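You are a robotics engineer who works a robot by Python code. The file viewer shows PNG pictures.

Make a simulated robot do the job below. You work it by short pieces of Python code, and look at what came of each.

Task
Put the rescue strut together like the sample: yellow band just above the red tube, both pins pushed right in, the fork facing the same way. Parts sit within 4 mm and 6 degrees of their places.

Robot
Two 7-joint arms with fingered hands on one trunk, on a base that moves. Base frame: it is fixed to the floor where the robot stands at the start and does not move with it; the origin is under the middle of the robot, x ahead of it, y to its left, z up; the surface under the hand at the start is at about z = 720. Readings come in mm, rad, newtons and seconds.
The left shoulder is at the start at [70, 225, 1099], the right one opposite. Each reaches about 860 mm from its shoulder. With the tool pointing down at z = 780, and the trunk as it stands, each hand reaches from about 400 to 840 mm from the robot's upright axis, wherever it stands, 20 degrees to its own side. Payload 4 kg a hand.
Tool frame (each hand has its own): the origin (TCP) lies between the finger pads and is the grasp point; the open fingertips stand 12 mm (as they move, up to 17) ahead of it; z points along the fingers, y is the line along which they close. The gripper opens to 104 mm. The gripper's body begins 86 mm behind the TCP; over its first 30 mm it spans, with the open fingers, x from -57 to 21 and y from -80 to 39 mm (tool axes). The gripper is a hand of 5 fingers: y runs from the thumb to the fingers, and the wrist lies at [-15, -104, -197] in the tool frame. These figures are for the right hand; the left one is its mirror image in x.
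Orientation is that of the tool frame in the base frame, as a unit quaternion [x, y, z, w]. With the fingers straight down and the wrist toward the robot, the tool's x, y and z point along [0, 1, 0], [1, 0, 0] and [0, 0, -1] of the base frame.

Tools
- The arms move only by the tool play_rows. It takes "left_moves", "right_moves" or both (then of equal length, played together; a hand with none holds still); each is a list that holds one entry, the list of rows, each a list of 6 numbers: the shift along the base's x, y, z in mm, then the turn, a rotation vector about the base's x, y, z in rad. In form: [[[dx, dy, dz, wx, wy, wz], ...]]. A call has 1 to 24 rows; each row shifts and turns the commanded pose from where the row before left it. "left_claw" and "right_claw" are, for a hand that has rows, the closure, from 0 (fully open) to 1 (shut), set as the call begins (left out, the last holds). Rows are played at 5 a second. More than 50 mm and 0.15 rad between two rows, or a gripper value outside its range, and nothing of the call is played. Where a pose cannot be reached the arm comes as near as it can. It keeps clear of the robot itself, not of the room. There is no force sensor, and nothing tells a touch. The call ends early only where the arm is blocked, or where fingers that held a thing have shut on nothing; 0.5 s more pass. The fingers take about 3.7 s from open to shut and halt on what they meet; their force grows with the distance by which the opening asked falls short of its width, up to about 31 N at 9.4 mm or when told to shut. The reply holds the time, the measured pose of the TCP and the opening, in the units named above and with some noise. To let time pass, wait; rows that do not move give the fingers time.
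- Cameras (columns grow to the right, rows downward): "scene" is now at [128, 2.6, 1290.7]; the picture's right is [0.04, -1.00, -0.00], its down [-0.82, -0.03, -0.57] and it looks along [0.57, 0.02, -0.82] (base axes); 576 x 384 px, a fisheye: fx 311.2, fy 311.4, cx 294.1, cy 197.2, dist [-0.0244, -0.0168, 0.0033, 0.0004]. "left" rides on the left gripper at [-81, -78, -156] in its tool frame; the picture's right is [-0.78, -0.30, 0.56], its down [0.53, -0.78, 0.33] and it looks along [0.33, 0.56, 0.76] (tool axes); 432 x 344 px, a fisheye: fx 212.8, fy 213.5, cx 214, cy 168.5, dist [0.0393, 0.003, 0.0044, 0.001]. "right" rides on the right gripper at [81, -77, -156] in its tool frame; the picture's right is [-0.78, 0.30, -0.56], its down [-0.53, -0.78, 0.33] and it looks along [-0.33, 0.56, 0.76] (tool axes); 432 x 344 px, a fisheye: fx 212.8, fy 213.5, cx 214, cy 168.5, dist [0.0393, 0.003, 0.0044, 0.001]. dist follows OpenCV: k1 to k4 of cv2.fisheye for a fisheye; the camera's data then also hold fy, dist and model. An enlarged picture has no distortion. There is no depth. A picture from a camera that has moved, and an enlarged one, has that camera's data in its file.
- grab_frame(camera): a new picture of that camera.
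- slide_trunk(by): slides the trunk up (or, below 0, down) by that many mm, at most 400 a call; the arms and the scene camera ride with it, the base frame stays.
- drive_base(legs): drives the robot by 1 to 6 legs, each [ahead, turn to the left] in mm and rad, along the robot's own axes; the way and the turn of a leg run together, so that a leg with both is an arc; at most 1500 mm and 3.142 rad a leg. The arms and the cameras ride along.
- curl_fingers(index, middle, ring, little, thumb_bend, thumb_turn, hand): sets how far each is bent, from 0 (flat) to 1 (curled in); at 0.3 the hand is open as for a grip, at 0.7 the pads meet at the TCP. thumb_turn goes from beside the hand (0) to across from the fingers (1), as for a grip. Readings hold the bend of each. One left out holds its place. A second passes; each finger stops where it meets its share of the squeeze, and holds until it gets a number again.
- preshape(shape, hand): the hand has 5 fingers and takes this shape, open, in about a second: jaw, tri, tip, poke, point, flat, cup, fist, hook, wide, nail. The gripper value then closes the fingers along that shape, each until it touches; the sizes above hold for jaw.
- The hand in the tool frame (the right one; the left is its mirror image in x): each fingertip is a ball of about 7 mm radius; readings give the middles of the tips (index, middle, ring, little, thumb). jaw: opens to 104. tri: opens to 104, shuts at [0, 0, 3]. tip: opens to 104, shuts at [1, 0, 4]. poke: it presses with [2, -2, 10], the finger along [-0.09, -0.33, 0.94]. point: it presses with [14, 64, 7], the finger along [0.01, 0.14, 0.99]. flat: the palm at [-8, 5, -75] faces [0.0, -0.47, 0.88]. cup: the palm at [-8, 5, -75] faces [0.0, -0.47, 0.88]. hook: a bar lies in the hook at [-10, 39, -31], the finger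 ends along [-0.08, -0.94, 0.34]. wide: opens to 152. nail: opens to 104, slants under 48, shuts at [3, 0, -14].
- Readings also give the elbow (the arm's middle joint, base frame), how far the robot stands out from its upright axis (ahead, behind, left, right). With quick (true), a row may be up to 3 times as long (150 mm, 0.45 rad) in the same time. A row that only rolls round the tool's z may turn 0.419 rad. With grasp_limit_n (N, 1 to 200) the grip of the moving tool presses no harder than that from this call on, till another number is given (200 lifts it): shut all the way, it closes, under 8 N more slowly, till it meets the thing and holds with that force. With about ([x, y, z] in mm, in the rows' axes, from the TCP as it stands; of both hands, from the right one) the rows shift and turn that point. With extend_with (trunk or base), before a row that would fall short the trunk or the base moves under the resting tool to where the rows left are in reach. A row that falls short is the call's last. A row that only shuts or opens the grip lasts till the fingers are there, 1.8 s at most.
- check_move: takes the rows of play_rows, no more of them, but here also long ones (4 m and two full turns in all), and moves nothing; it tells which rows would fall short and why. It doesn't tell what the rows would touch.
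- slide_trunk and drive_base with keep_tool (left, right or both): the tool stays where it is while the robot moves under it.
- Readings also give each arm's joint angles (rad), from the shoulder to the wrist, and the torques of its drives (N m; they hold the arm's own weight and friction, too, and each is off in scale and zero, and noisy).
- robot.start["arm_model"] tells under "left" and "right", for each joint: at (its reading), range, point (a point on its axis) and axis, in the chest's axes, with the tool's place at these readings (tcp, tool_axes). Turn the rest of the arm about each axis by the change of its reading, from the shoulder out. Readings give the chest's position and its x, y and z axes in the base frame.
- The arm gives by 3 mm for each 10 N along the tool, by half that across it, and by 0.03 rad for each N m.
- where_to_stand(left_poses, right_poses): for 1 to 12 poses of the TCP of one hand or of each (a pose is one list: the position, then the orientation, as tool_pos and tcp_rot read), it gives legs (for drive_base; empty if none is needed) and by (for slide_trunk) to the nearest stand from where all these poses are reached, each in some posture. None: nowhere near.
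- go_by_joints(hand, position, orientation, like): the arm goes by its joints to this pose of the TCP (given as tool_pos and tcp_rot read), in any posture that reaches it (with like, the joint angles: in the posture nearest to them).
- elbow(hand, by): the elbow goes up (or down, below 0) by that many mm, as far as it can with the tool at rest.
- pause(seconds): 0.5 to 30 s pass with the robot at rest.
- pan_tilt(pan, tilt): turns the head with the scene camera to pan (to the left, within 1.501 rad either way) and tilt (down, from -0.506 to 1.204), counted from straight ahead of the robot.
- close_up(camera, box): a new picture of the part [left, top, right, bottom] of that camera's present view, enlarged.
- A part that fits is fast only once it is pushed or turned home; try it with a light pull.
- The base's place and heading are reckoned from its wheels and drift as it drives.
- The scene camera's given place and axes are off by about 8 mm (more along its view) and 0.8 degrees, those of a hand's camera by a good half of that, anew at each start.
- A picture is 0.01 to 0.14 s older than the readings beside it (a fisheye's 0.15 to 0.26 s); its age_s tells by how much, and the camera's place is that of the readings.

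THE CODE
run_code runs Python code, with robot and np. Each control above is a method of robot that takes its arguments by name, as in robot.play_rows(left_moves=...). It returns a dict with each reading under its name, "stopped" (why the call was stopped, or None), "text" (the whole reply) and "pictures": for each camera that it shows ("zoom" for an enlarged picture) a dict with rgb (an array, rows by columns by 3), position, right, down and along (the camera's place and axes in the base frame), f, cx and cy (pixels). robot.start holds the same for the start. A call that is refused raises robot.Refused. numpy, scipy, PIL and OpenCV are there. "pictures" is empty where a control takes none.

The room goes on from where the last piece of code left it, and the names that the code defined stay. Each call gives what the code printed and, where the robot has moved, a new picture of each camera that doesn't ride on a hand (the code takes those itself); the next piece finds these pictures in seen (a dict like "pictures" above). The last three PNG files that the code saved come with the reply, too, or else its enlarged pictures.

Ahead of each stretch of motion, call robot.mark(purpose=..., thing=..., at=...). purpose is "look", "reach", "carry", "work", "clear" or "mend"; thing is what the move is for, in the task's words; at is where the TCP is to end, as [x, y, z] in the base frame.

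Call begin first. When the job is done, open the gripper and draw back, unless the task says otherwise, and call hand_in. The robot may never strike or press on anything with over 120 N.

Request:
begin()

```text
The code runs in /workdir/runs/start0.
time: 0.0
left_tool_pos: [600.1, 126.8, 996.7]
left_tcp_rot: [0.707, 0.707, -0.001, -0.001]
left_opening: 103.6
left_shape: jaw
left_bend: [0.3, 0.3, 0.3, 0.3, 0.3, 0.97]
left_fingertips: [[-5.7, 57.9, 3.4], [11.4, 58.9, 4.5], [27.6, 59.5, 0.1], [42.7, 57.3, -19.8], [-0.5, -58.6, 2.2]]
left_joint angles: [1.042, 0.19, -0.447, 1.74, 0.365, -2.007, 0.52]
left_joint torques: [17.1, -1.01, 3.67, 3.96, -0.38, 0.69, -0.1]
left_elbow: [360.0, 280.6, 949.7]
right_tool_pos: [453.3, -408.5, 1043.9]
right_tcp_rot: [0.707, 0.707, 0.0, 0.0]
right_opening: 103.8
right_shape: jaw
right_bend: [0.3, 0.3, 0.3, 0.3, 0.3, 0.97]
right_fingertips: [[6.5, 57.9, 2.7], [-11.1, 58.6, 3.4], [-27.7, 58.9, -0.1], [-42.2, 57.1, -18.4], [0.1, -58.8, 2.0]]
right_joint angles: [0.26, 1.927, -0.026, 2.035, 1.698, -1.045, 0.496]
right_joint torques: [6.77, 10.67, 7.1, -1.71, -0.42, 0.74, 0.13]
right_elbow: [58.8, -536.0, 1215.0]
trunk travel left (down, up): [-594.0, 346.0]
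robot x, y, heading: [0.5, 1.0, 0.002]
stands out: [675.0, 270.0, 346.0, 610.0]
chest position: [1.2, 0.2, 1098.7]
chest axes: [[1.0, 0.0, -0.0002], [0.0, 1.0, 0.0001], [0.0002, -0.0001, 1.0]]
head pan, tilt: [0.035, 0.963]
at 0 s; pictures: scene
```

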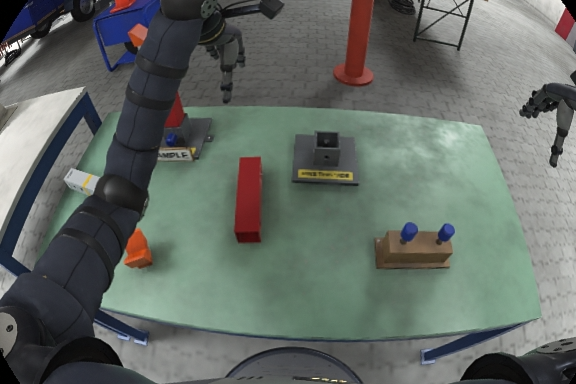

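```python
from PIL import Image
import json
print(robot.start.keys())
print(json.dumps(robot.start['arm_model']))
def save(p,name,s=1):
    im=Image.fromarray(p['rgb'].astype('uint8'))
    if s!=1: im=im.resize((int(im.width*s),int(im.height*s)),Image.LANCZOS)
    im.save(name)
p=robot.start['pictures']['scene']
print({k:v for k,v in p.items() if k!='rgb'})
save(p,'a.png',2.5)
l=robot.grab_frame(camera='left'); r=robot.grab_frame(camera='right')
save(l['pictures']['left'],'l.png',2.5); save(r['pictures']['right'],'r.png',2.5)
print({k:v for k,v in l['pictures']['left'].items() if k!='rgb'})
```

```text
dict_keys(['stopped', 'text', 'time', 'left_tool_pos', 'left_tcp_rot', 'left_opening', 'left_shape', 'left_bend', 'left_fingertips', 'left_joint angles', 'left_joint torques', 'left_elbow', 'right_tool_pos', 'right_tcp_rot', 'right_opening', 'right_shape', 'right_bend', 'right_fingertips', 'right_joint angles', 'right_joint torques', 'right_elbow', 'trunk travel left (down, up)', 'robot x, y, heading', 'stands out', 'chest position', 'chest axes', 'head pan, tilt', 'pictures', 'arm_model'])
{"left": {"at": [1.04196, 0.18989, -0.44611, 1.74079, 0.36495, -2.00783, 0.51941], "range": [[-1.15192, 2.96706], [-0.40143, 2.56563], [-2.56563, 2.56563], [0.03491, 2.51327], [-2.86234, 2.86234], [-2.00713, 2.00713], [-3.00197, 3.00197]], "point": [[69.8, 155.1, 0.1], [69.8, 225.1, 0.0], [153.8, 243.8, -49.0], [360.2, 278.9, -148.6], [415.8, 236.6, -75.4], [494.7, 141.9, 95.6], [527.8, 141.9, 51.6]], "axis": [[0.0, -1.0, 0.0001], [0.5043, 0.0001, 0.8635], [-0.848, -0.1887, 0.4953], [-0.0706, -0.886, -0.4583], [-0.3742, 0.4494, -0.8112], [-0.396, -0.8684, -0.2984], [-0.6013, -0.0004, 0.799]], "slides": [false, false, false, false, false, false, false], "tcp": [599.0, 127.0, -101.8], "tool_axes":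 [[-0.0007, 1.0, 0.0], [1.0, 0.0007, -0.0006], [-0.0006, 0.0, -1.0]]}, "right": {"at": [0.25988, 1.92702, -0.02601, 2.0354, 1.69855, -1.04545, 0.49602], "range": [[-1.15192, 2.96706], [-0.40143, 2.56563], [-2.56563, 2.56563], [0.03491, 2.51327], [-2.86234, 2.86234], [-2.00713, 2.00713], [-3.00197, 3.00197]], "point": [[69.8, -154.9, 0.1], [69.8, -224.9, 0.1], [60.9, -317.6, 33.5], [59.7, -534.3, 116.0], [157.0, -510.3, 129.9], [348.7, -423.5, 142.0], [381.8, -423.5, 98.1]], "axis": [[0.0, -1.0, 0.0001], [-0.9664, 0.0, -0.2571], [-0.0897, -0.9372, 0.3371], [-0.2158, 0.3487, 0.912], [0.9094, 0.4118, 0.0577], [0.3801, -0.8794, 0.2865], [0.602, 0.0, -0.7985]], "slides": [false, false, false, false, false, false, false], "tcp": [453.2, -408.5, -55.2], "tool_axes": [[-0.0001, 1.0, 0.0], [1.0, 0.0001, 0.0002], [0.0002, 0.0, -1.0]]}}
{'position': array([ 128. ,    2.6, 1290.7]), 'right': array([ 3.520e-02, -9.994e-01, -1.000e-04]), 'down': array([-0.8207, -0.0288, -0.5706]), 'along': array([ 0.5703,  0.0202, -0.8212]), 'f': 311.2, 'cx': 294.1, 'cy': 197.2, 'fy': 311.4, 'dist': array([-0.0244, -0.0168,  0.0033,  0.0004]), 'model': 'fisheye', 'age_s': 0.227}
{'position': array([ 522.1,   43.7, 1153.5]), 'right': array([-0.2958, -0.777 , -0.5558]), 'down': array([-0.7776,  0.5338, -0.3324]), 'along': array([ 0.5549,  0.3339, -0.762 ]), 'f': 212.8, 'cx': 214.0, 'cy': 168.5, 'fy': 213.5, 'dist': array([0.0393, 0.003 , 0.0044, 0.001 ]), 'model': 'fisheye', 'age_s': 0.202}
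at 0 s; pictures: a.png, l.png, r.png
```

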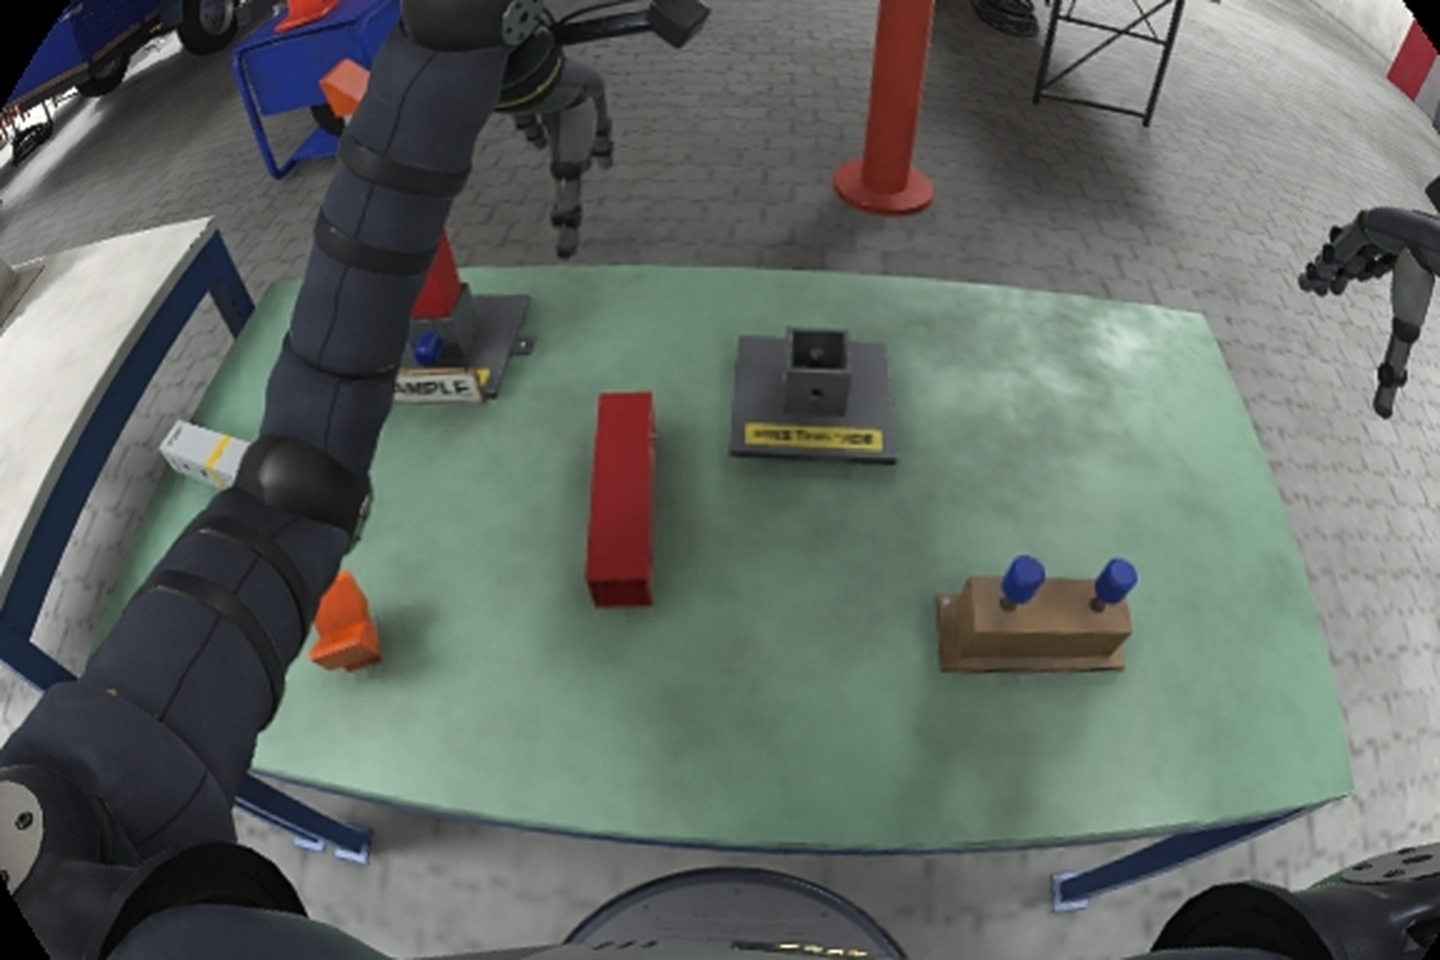

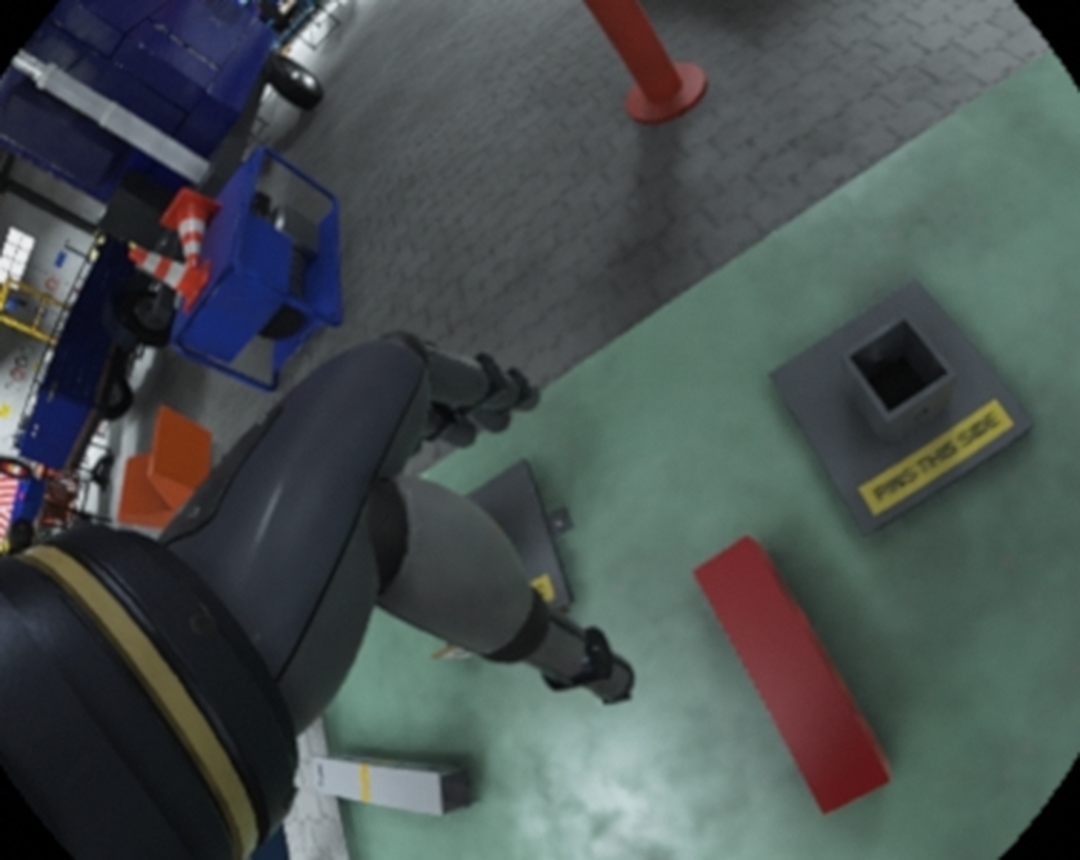

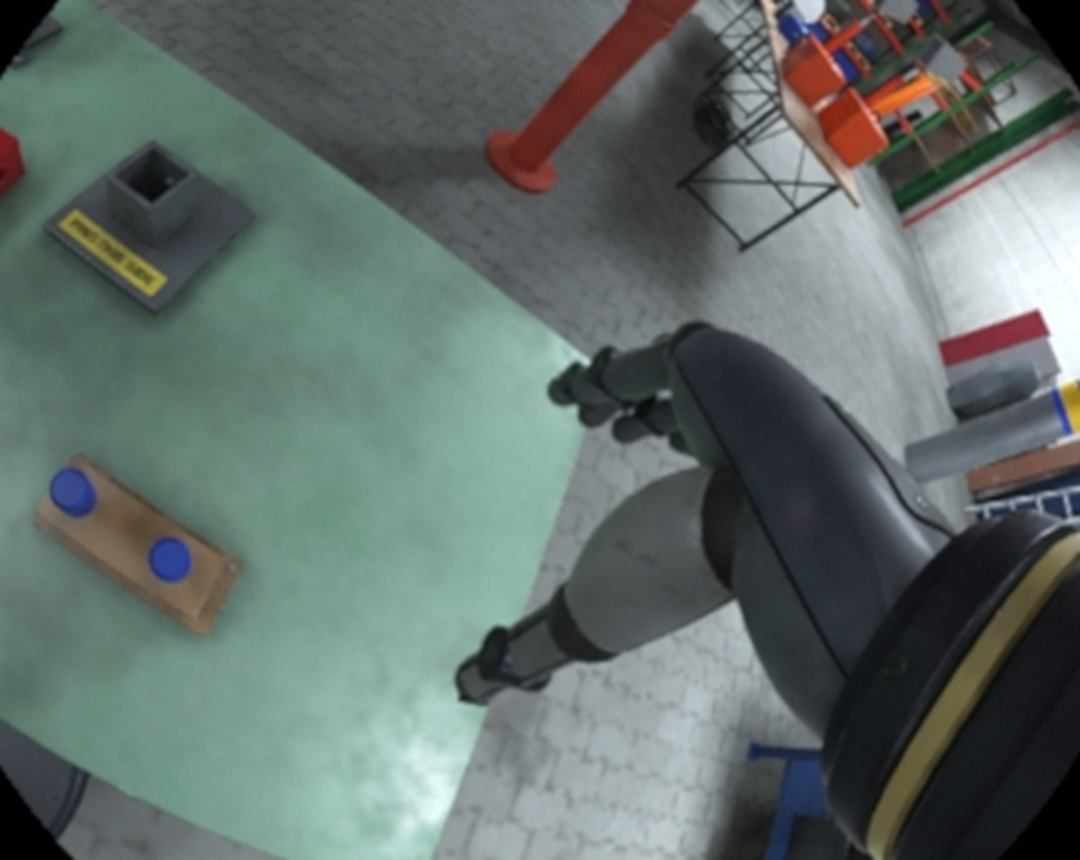

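```python
import cv2
from scipy.spatial.transform import Rotation as Rot
PIC={}
def zoom(cam,box,name,s=1):
    r=robot.close_up(camera=cam,box=box)
    p=r['pictures']['zoom']; PIC[name]=p
    save(p,name+'.png',s)
    return p
p=zoom('scene',[280,115,370,195],'z_base')
print({k:v for k,v in p.items() if k!='rgb'},p['rgb'].shape)
p=zoom('scene',[200,145,300,255],'z_red')
p=zoom('scene',[365,205,465,285],'z_pins')
```

```text
{'position': array([ 128. ,    2.6, 1290.7]), 'right': array([ 3.520e-02, -9.994e-01, -1.000e-04]), 'down': array([-0.8207, -0.0288, -0.5706]), 'along': array([ 0.5703,  0.0202, -0.8212]), 'f': 1904.3, 'cx': 88.3, 'cy': 558.3, 'age_s': 0.227} (576, 576, 3)
at 0 s; pictures: z_base.png, z_red.png, z_pins.png
```

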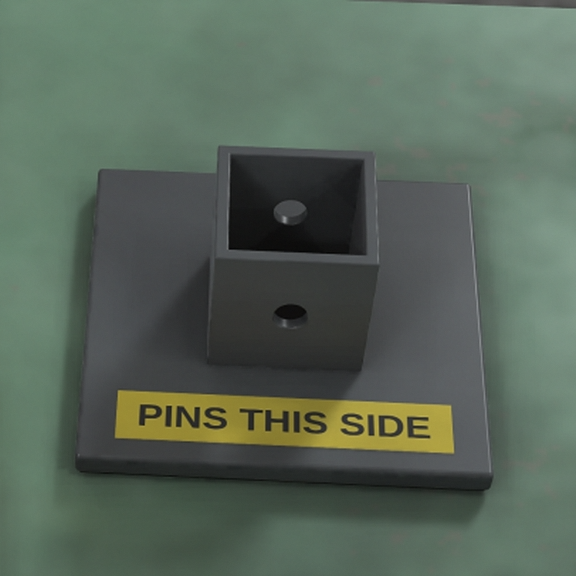

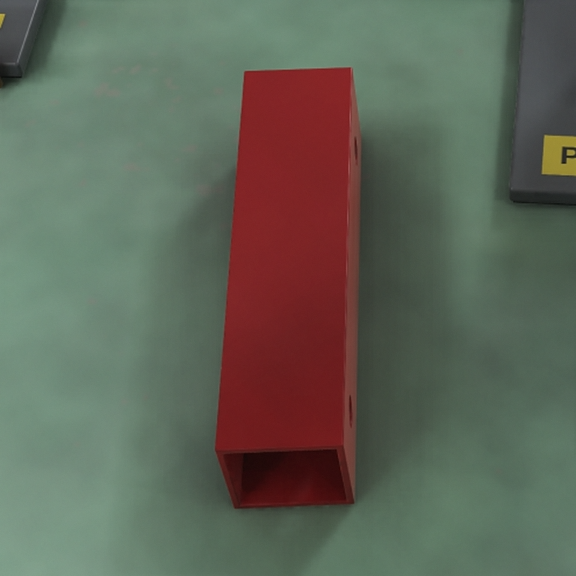

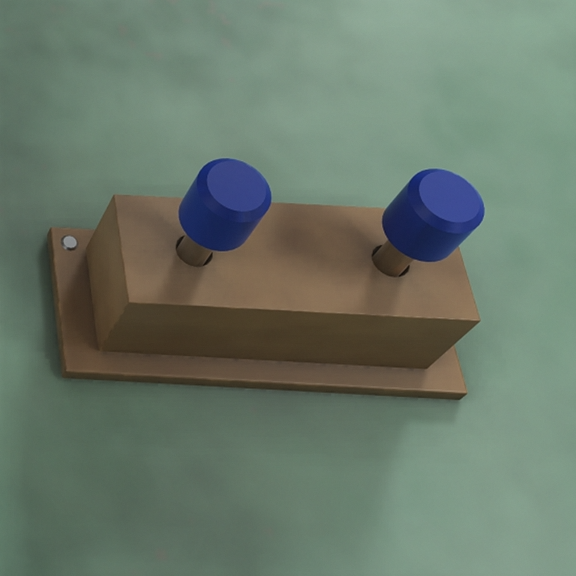

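```python
p=zoom('scene',[110,10,230,175],'z_sample')
p=zoom('scene',[55,150,125,220],'z_inner')
p=zoom('scene',[105,215,175,285],'z_fork')
```

```text
at 0 s; pictures: z_sample.png, z_inner.png, z_fork.png
```

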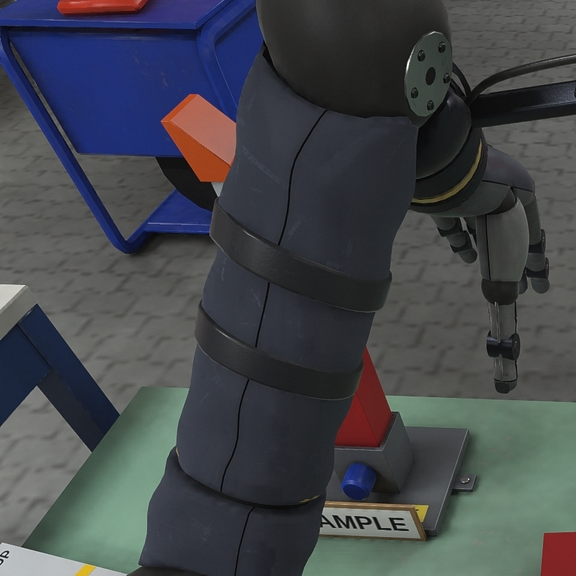

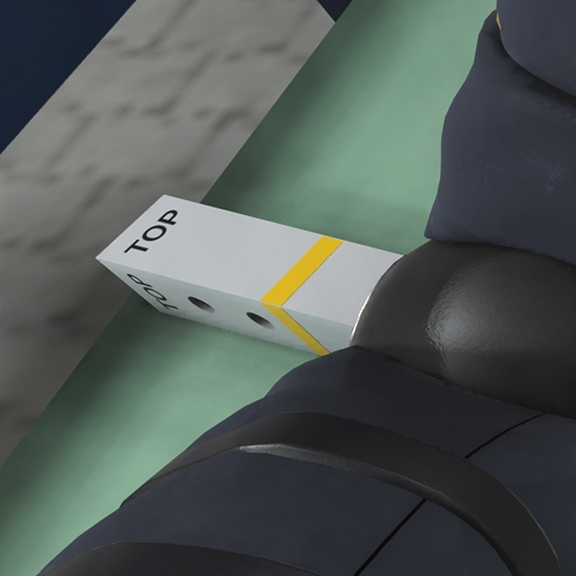

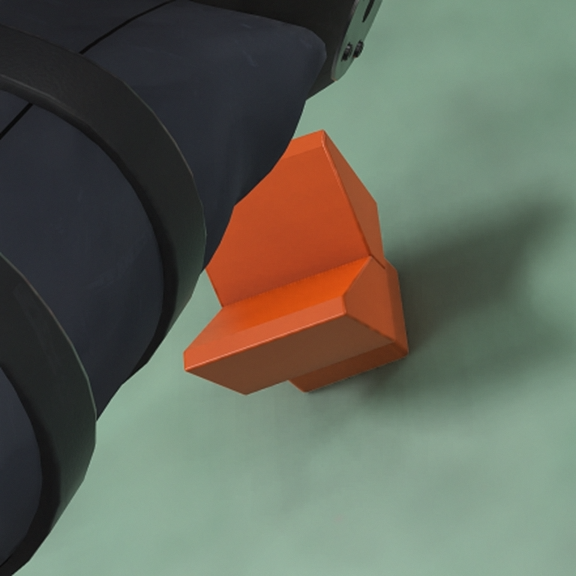

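```python
p=zoom('left',[115,275,200,344],'l_inner')
p=zoom('left',[265,205,370,335],'l_red')
p=zoom('left',[30,150,110,230],'l_sfork')
```

```text
at 0 s; pictures: l_inner.png, l_red.png, l_sfork.png
```

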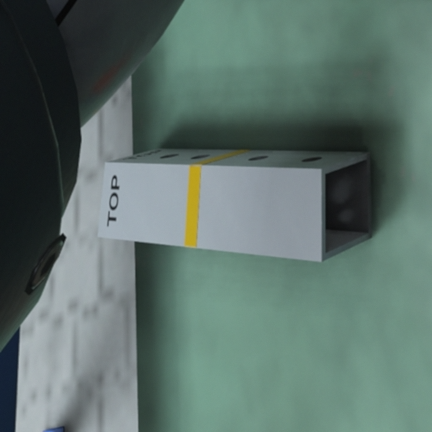

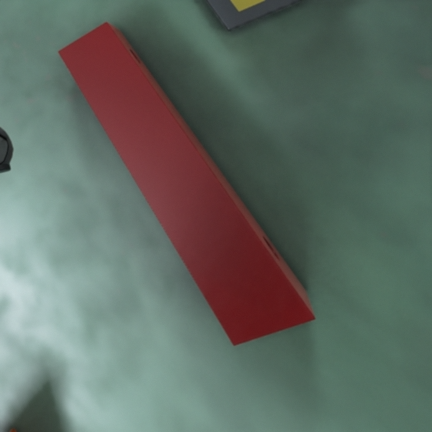

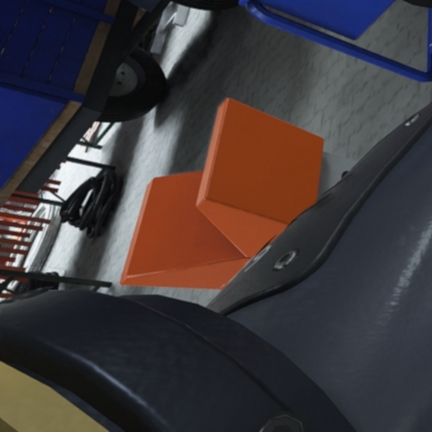

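```python
np.set_printoptions(precision=3,suppress=True,linewidth=150)
def ray(p,u,v):
    if isinstance(p,str): p=PIC[p]
    if p.get('model')=='fisheye':
        K=np.array([[p['f'],0,p['cx']],[0,p['fy'],p['cy']],[0,0,1.]])
        x,y=cv2.fisheye.undistortPoints(np.array([[[u,v]]],float),K,np.array(p['dist'],float))[0,0]
    else:
        x=(u-p['cx'])/p['f']; y=(v-p['cy'])/p.get('fy',p['f'])
    d=x*np.array(p['right'])+y*np.array(p['down'])+np.array(p['along'])
    return np.array(p['position'],float),d/np.linalg.norm(d)
def hit(p,u,v,z,ax=2):
    o,d=ray(p,u,v); return o+d*(z-o[ax])/d[ax]
def tri(*obs):
    A=np.zeros((3,3));b=np.zeros(3);rs=[]
    for ob in obs:
        o,d=ray(*ob); M=np.eye(3)-np.outer(d,d);A+=M;b+=M@o;rs.append((o,M))
    X=np.linalg.solve(A,b)
    return X,[round(float(np.linalg.norm(M@(X-o))),1) for o,M in rs]
def proj(p,X):
    if isinstance(p,str): p=PIC[p]
    X=np.atleast_2d(np.array(X,float))-np.array(p['position'])
    c=np.stack([X@np.array(p['right']),X@np.array(p['down']),X@np.array(p['along'])],1)
    if p.get('model')=='fisheye':
        r=np.hypot(c[:,0],c[:,1]);th=np.arctan2(r,c[:,2]);k=p['dist']
        td=th*(1+k[0]*th**2+k[1]*th**4+k[2]*th**6+k[3]*th**8)
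        return np.stack([p['cx']+p['f']*td*c[:,0]/r,p['cy']+p['fy']*td*c[:,1]/r],1)
    return np.stack([p['cx']+p['f']*c[:,0]/c[:,2],p['cy']+p['f']*c[:,1]/c[:,2]],1)
for n in PIC: print(n,{k:v for k,v in PIC[n].items() if k!='rgb'})
print('red top corners')
for a,b in [((245,71),(59,51)),((351,68),(108,22)),((344,446),(314,319)),((217,450),(234,345))]:
    print(tri(('z_red',*a),('l_red',*b)))
p=zoom('left',[295,100,425,225],'l_base')
p=zoom('right',[10,45,110,135],'r_base')
p=zoom('right',[5,170,105,265],'r_pins')
```

```text
z_base {'position': array([ 128. ,    2.6, 1290.7]), 'right': array([ 0.035, -0.999, -0.   ]), 'down': array([-0.821, -0.029, -0.571]), 'along': array([ 0.57 ,  0.02 , -0.821]), 'f': 1904.3, 'cx': 88.3, 'cy': 558.3, 'age_s': 0.227}
z_red {'position': array([ 128. ,    2.6, 1290.7]), 'right': array([ 0.035, -0.999, -0.   ]), 'down': array([-0.821, -0.029, -0.571]), 'along': array([ 0.57 ,  0.02 , -0.821]), 'f': 1558.9, 'cx': 519.8, 'cy': 272.8, 'age_s': 0.227}
z_pins {'position': array([ 128. ,    2.6, 1290.7]), 'right': array([ 0.035, -0.999, -0.   ]), 'down': array([-0.821, -0.029, -0.571]), 'along': array([ 0.57 ,  0.02 , -0.821]), 'f': 1407.5, 'cx': -327.2, 'cy': 38.1, 'age_s': 0.227}
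z_sample {'position': array([ 128. ,    2.6, 1290.7]), 'right': array([ 0.035, -0.999, -0.   ]), 'down': array([-0.821, -0.029, -0.571]), 'along': array([ 0.57 ,  0.02 , -0.821]), 'f': 752.2, 'cx': 676.8, 'cy': 630.2, 'age_s': 0.227}
z_inner {'position': array([ 128. ,    2.6, 1290.7]), 'right': array([ 0.035, -0.999, -0.   ]), 'down': array([-0.821, -0.029, -0.571]), 'along': array([ 0.57 ,  0.02 , -0.821]), 'f': 1438.9, 'cx': 1454.6, 'cy': 362.7, 'age_s': 0.227}
z_fork {'position': array([ 128. ,    2.6, 1290.7]), 'right': array([ 0.035, -0.999, -0.   ]), 'down': array([-0.821, -0.029, -0.571]), 'along': array([ 0.57 ,  0.02 , -0.821]), 'f': 1754.1, 'cx': 1285.8, 'cy': -63.3, 'age_s': 0.227}
l_inner {'position': array([ 522.1,   43.7, 1153.5]), 'right': array([-0.296, -0.777, -0.556]), 'down': array([-0.778,  0.534, -0.332]), 'along': array([ 0.555,  0.334, -0.762]), 'f': 743.6, 'cx': 477.9, 'cy': -401.0, 'age_s': 0.202}
l_red {'position': array([ 522.1,   43.7, 1153.5]), 'right': array([-0.296, -0.777, -0.556]), 'down': array([-0.778,  0.534, -0.332]), 'along': array([ 0.555,  0.334, -0.762]), 'f': 428.2, 'cx': -75.2, 'cy': -75.3, 'age_s': 0.202}
l_sfork {'position': array([ 522.1,   43.7, 1153.5]), 'right': array([-0.296, -0.777, -0.556]), 'down': array([-0.778,  0.534, -0.332]), 'along': array([ 0.555,  0.334, -0.762]), 'f': 694.1, 'cx': 797.9, 'cy': 121.8, 'age_s': 0.202}
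red top corners
(array([613.146, 144.068, 749.23 ]), [3.4, 3.4])
(array([616.077,  93.976, 750.617]), [4.3, 4.3])
(array([413.825,  77.087, 758.796]), [3.5, 3.5])
(array([409.971, 125.777, 758.919]), [3.4, 3.4])
at 0 s; pictures: l_base.png, r_base.png, r_pins.png
```

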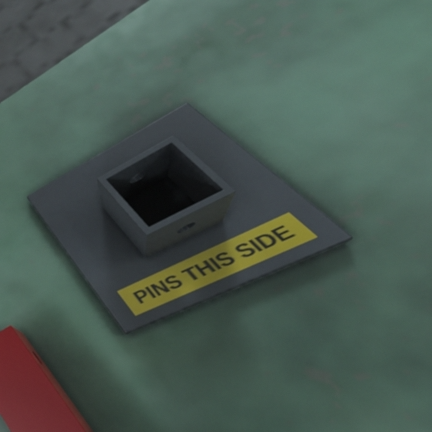

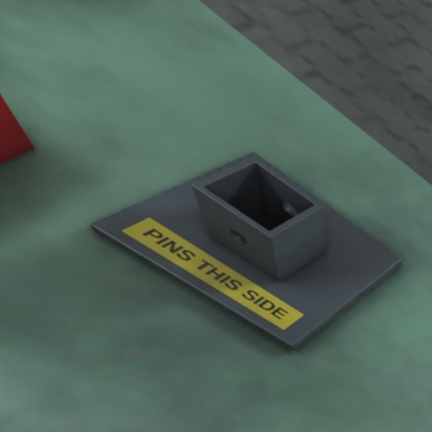

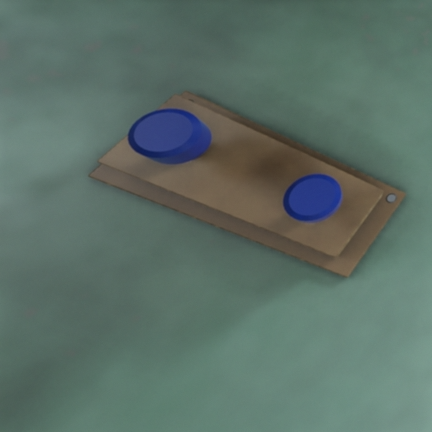

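```python
STATE={}
cur=robot.start
def zoom(cam,box,name,s=2,show=True):
    r=robot.close_up(camera=cam,box=[float(b) for b in box])
    p=r['pictures']['zoom']; p['cam']=cam; PIC[name]=p
    p['st']={k:v for k,v in r.items() if k not in('pictures','text')}
    if show: save(p,name+'.png',s)
    return p
p=zoom('left',[320,115,392,187],'l_base2')
print(p['st'])
p=zoom('left',[338,145,418,220],'l_base3')
p=zoom('right',[15,50,105,128],'r_base2')
```

```text
{'stopped': None, '3.73 times; it has an f, cx and cy of its own': ''}
at 0 s; pictures: l_base2.png, l_base3.png, r_base2.png
```

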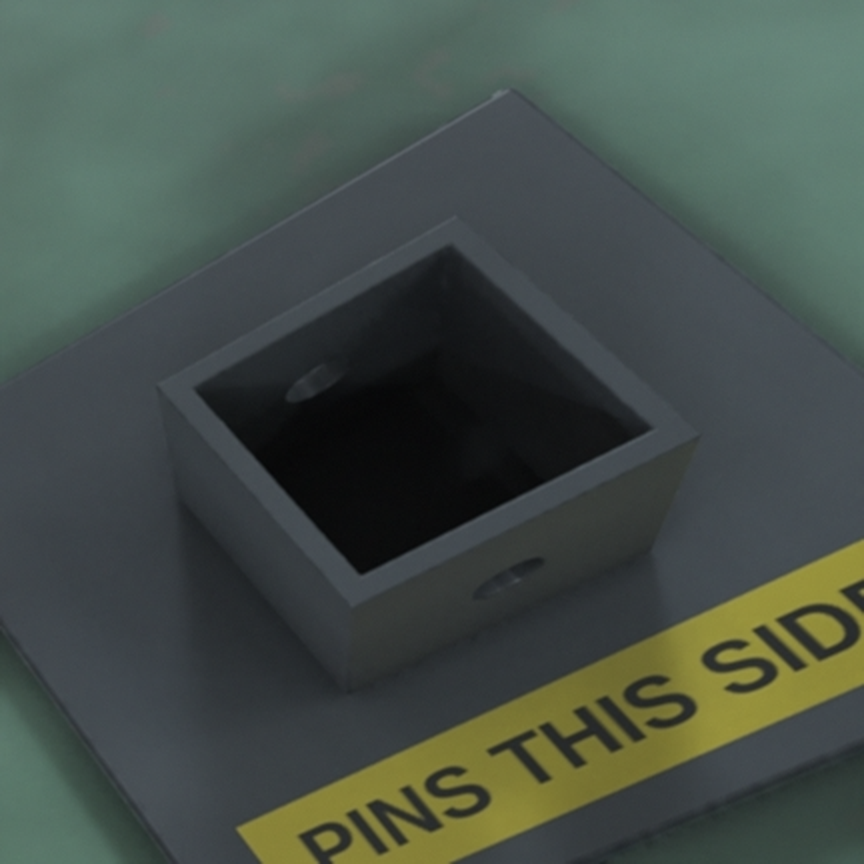

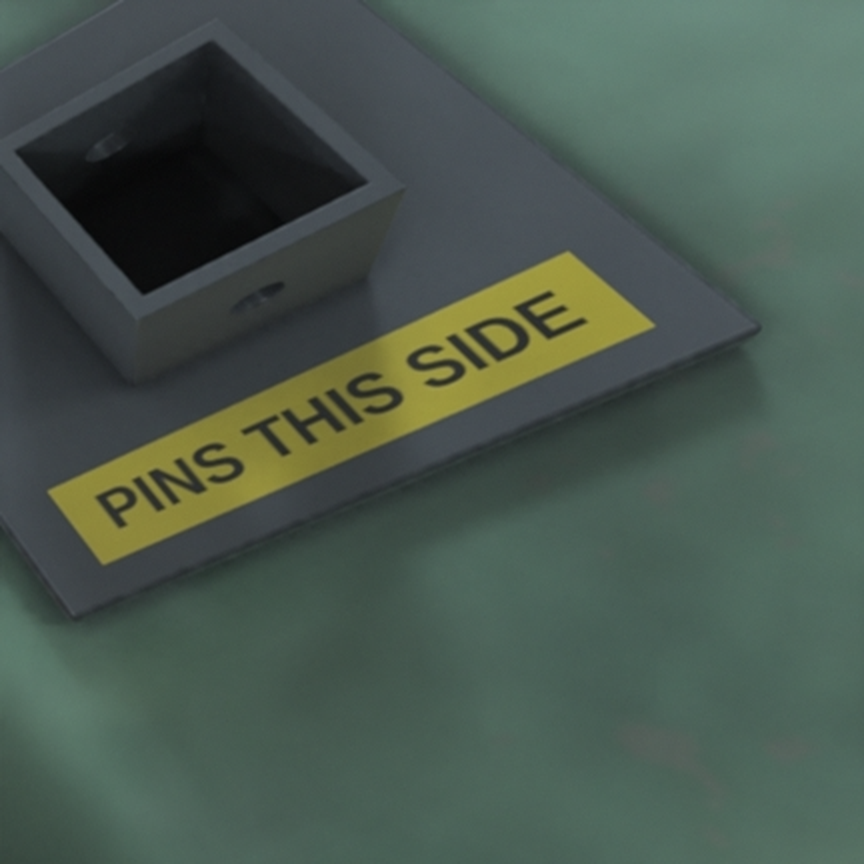

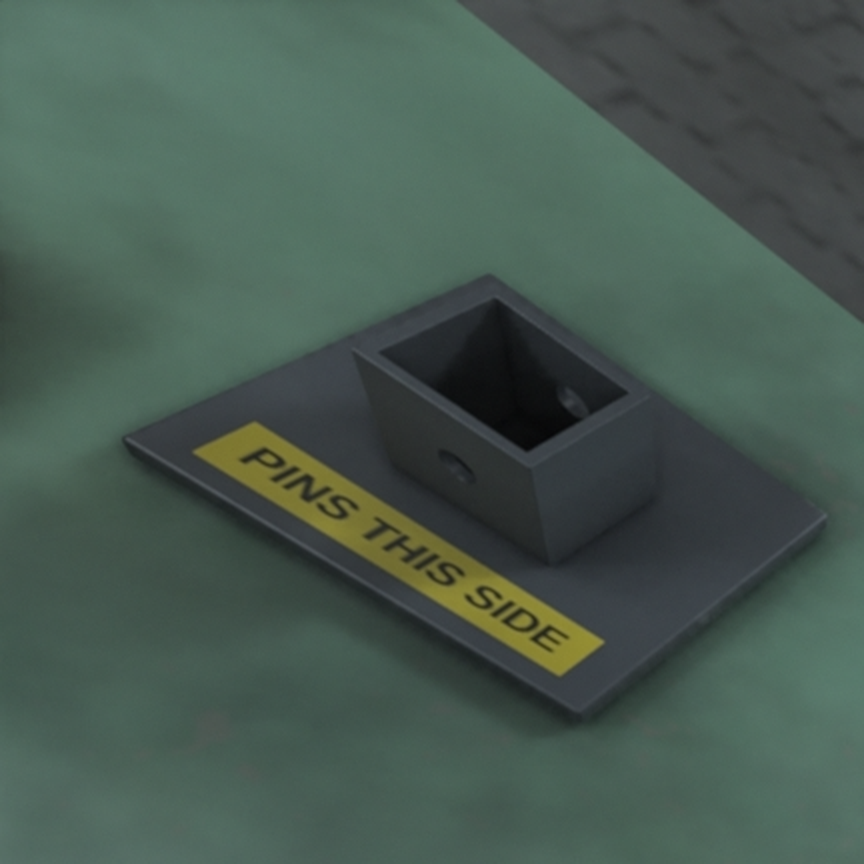

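```python
from PIL import ImageDraw
CAL={c:np.zeros(6) for c in('scene','left','right')}
def rawR(p): 
    R=np.array([p['right'],p['down'],p['along']],float).T
    u,s,vt=np.linalg.svd(R); return u@vt
def corr(p,cal=None):
    if isinstance(p,str): p=PIC[p]
    c=CAL[p['cam']] if cal is None else cal
    R0=p.get('R0'); 
    if R0 is None: R0=rawR(p); p['R0']=R0
    D=R0@Rot.from_rotvec(c[3:]).as_matrix()@R0.T
    q=dict(p); q['position']=np.array(p['position'])+R0@c[:3]
    for k in('right','down','along'): q[k]=D@np.array(p[k])
    return q
for n,p in PIC.items(): p['cam']={'z':'scene','l':'left','r':'right'}[n[0]]
def frame(cam,name=None,s=2.5,show=True):
    r=robot.grab_frame(camera=cam); p=r['pictures'][cam]; p['cam']=cam
    if name:
        PIC[name]=p
        if show: save(p,name+'.png',s)
    return p
def look(cam,X,size,name,N=900,up=(0,0,1),gain=1.0,gamma=1.0,show=True):
    p=frame(cam); pc=corr(p)
    X=np.array(X,float); d=X-pc['position']; D=np.linalg.norm(d); d/=D
    r=np.cross(d,up); r/=np.linalg.norm(r); dn=np.cross(d,r)
    f=N*D/size
    pts=np.array([X+a*size/2*r+b*size/2*dn for a in(-1,0,1) for b in(-1,0,1) if (a==0 or b==0)]+[X+a*size*.42*r+b*size*.42*dn for a in(-1,1) for b in(-1,1)])
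    uv=proj(pc,pts); H,W=p['rgb'].shape[:2]
    box=[max(0,uv[:,0].min()),max(0,uv[:,1].min()),min(W,uv[:,0].max()),min(H,uv[:,1].max())]
    z=robot.close_up(camera=cam,box=[int(round(b)) for b in box])['pictures']['zoom']; z['cam']=cam
    zc=corr(z)
    uu,vv=np.meshgrid(np.arange(N),np.arange(N))
    dirs=((uu-N/2)/f)[...,None]*r+((vv-N/2)/f)[...,None]*dn+d
    m=proj(zc,dirs.reshape(-1,3)+zc['position']).reshape(N,N,2).astype('float32')
    img=cv2.remap(z['rgb'].astype('uint8'),m[...,0],m[...,1],cv2.INTER_CUBIC)
    Dm=rawR(zc)@rawR(z).T
    q=dict(rgb=img,position=np.array(z['position']),right=Dm.T@r,down=Dm.T@dn,along=Dm.T@d,f=f,cx=N/2,cy=N/2,cam=cam,R0=rawR(z),zf=z['f'],st=cur,epoch=EPOCH)
    PIC[name]=q
    if show: Image.fromarray(np.clip(255*(img/255.*gain)**gamma,0,255).astype('uint8')).save(name+'.png')
    return q
EPOCH=0
for p in PIC.values(): p['epoch']=0
look('scene',[600,127,1000],170,'s0_lh',gamma=.7)
look('scene',[453,-408,1044],170,'s0_rh',gamma=.7)
look('right',[600,110,750],120,'r0_red',gamma=.7)
```

```text
at 0 s; pictures: s0_lh.png, s0_rh.png, r0_red.png
```

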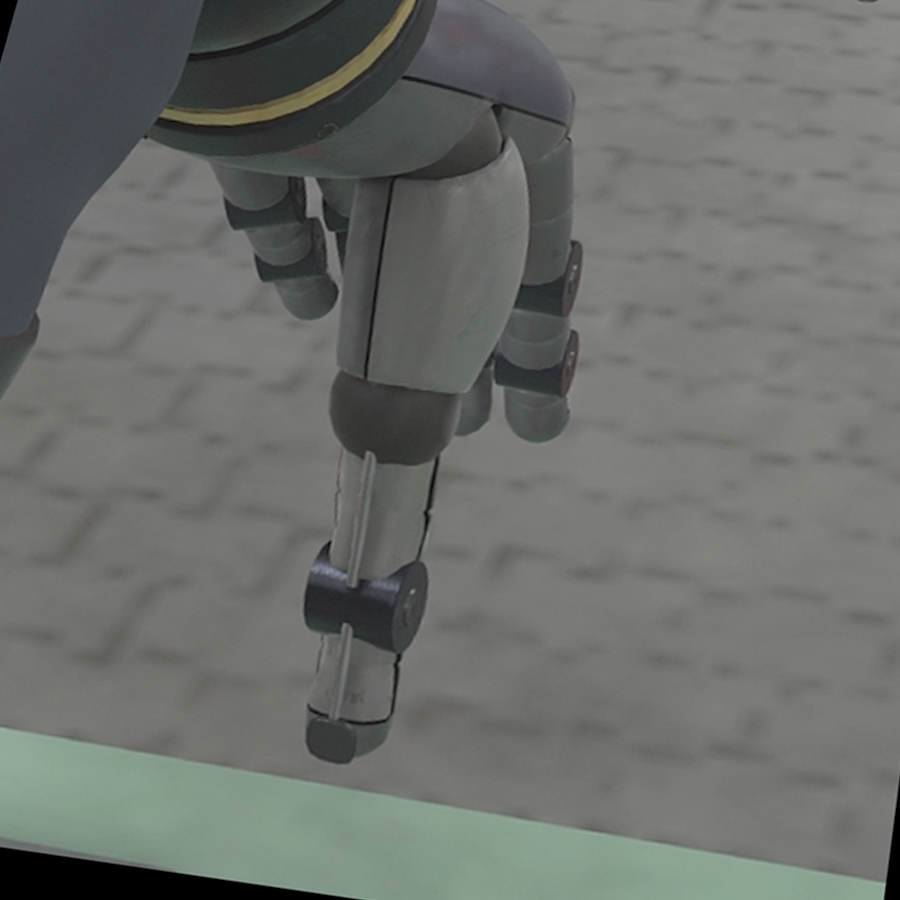

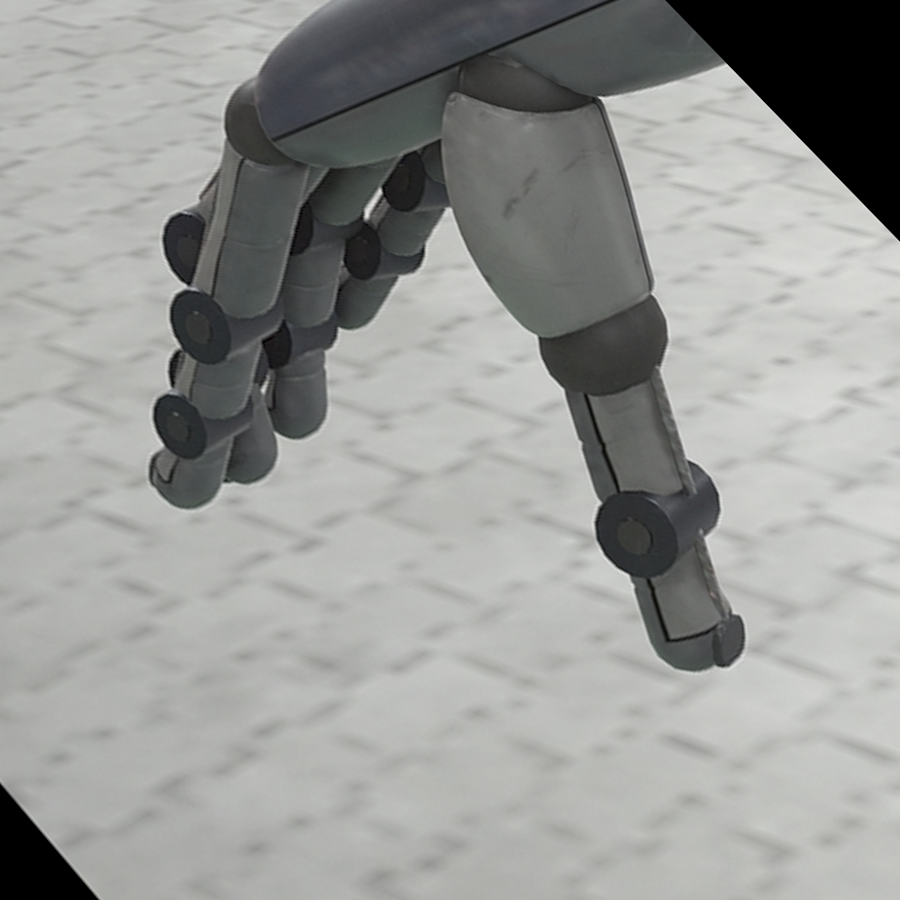

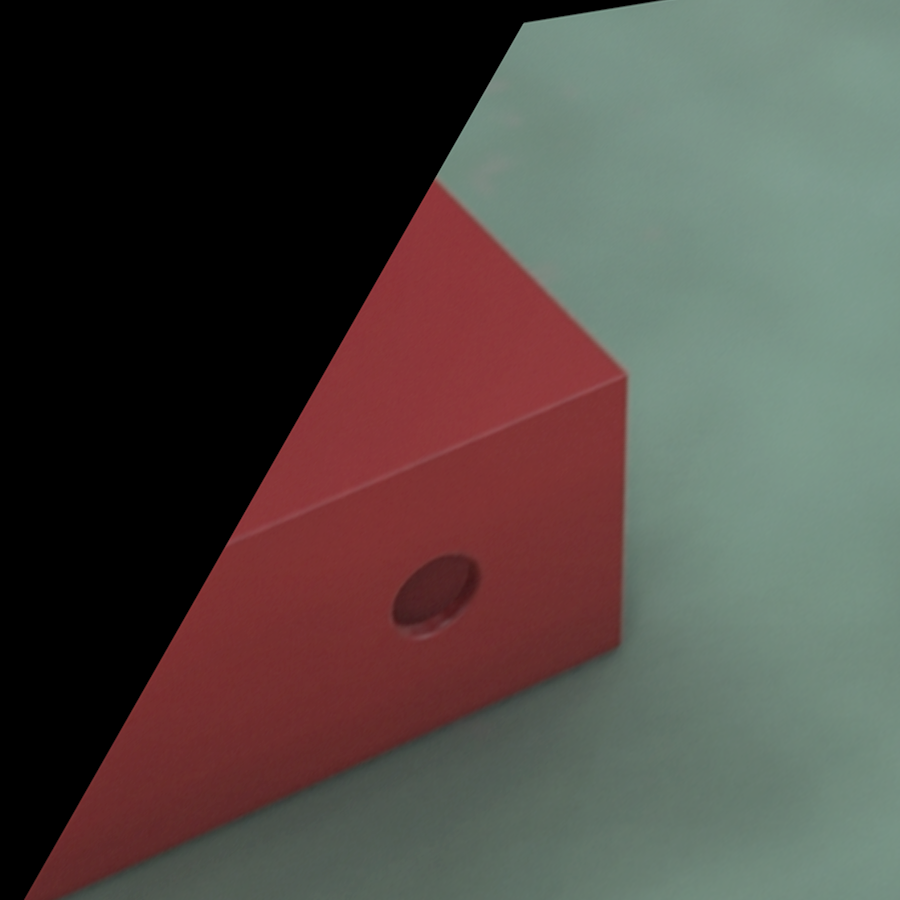

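```python
look('left',[600,127,1000],170,'l0_lh',gamma=.7)
look('right',[453,-408,1044],170,'r0_rh',gamma=.7)
look('right',[380,-235,780],190,'r0_pins',gamma=.7,up=(1,0,0))
```

```text
at 0 s; pictures: l0_lh.png, r0_rh.png, r0_pins.png
```

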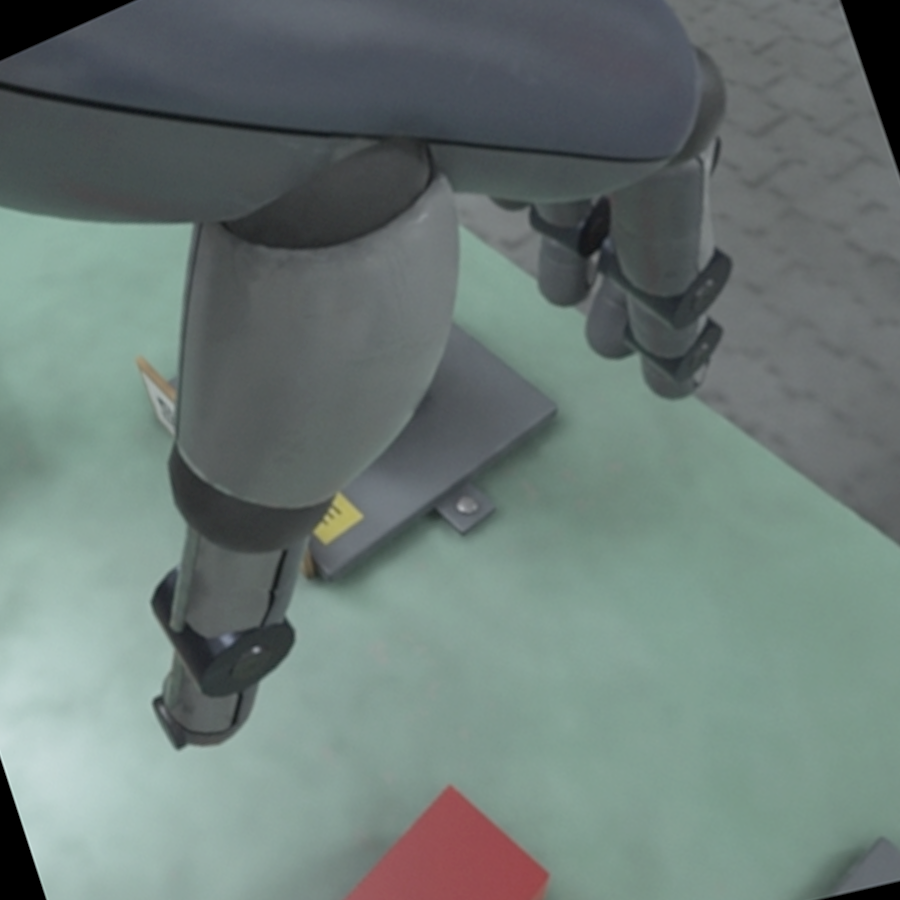

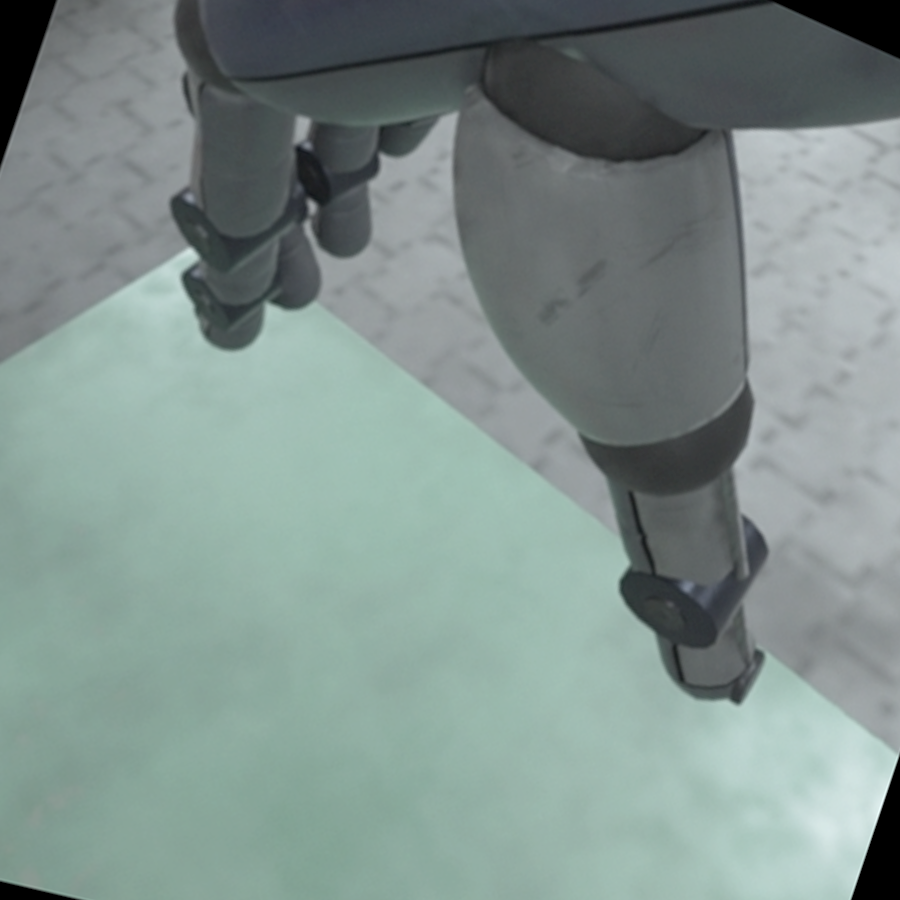

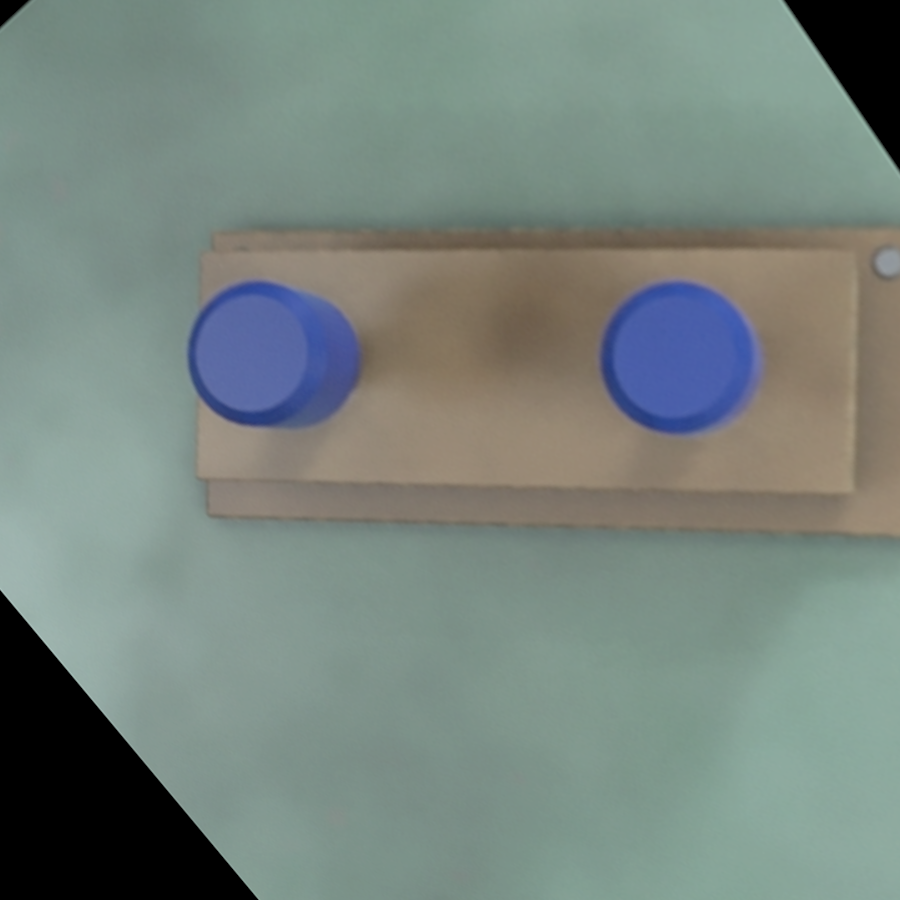

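```python
look('left',[515,110,750],250,'l0_red',gamma=.7,N=1100)
look('left',[500,430,740],220,'l0_inner',gamma=.7)
look('scene',[430,100,745],110,'s0_rednear',gamma=.7)
```

```text
at 0 s; pictures: l0_red.png, l0_inner.png, s0_rednear.png
```

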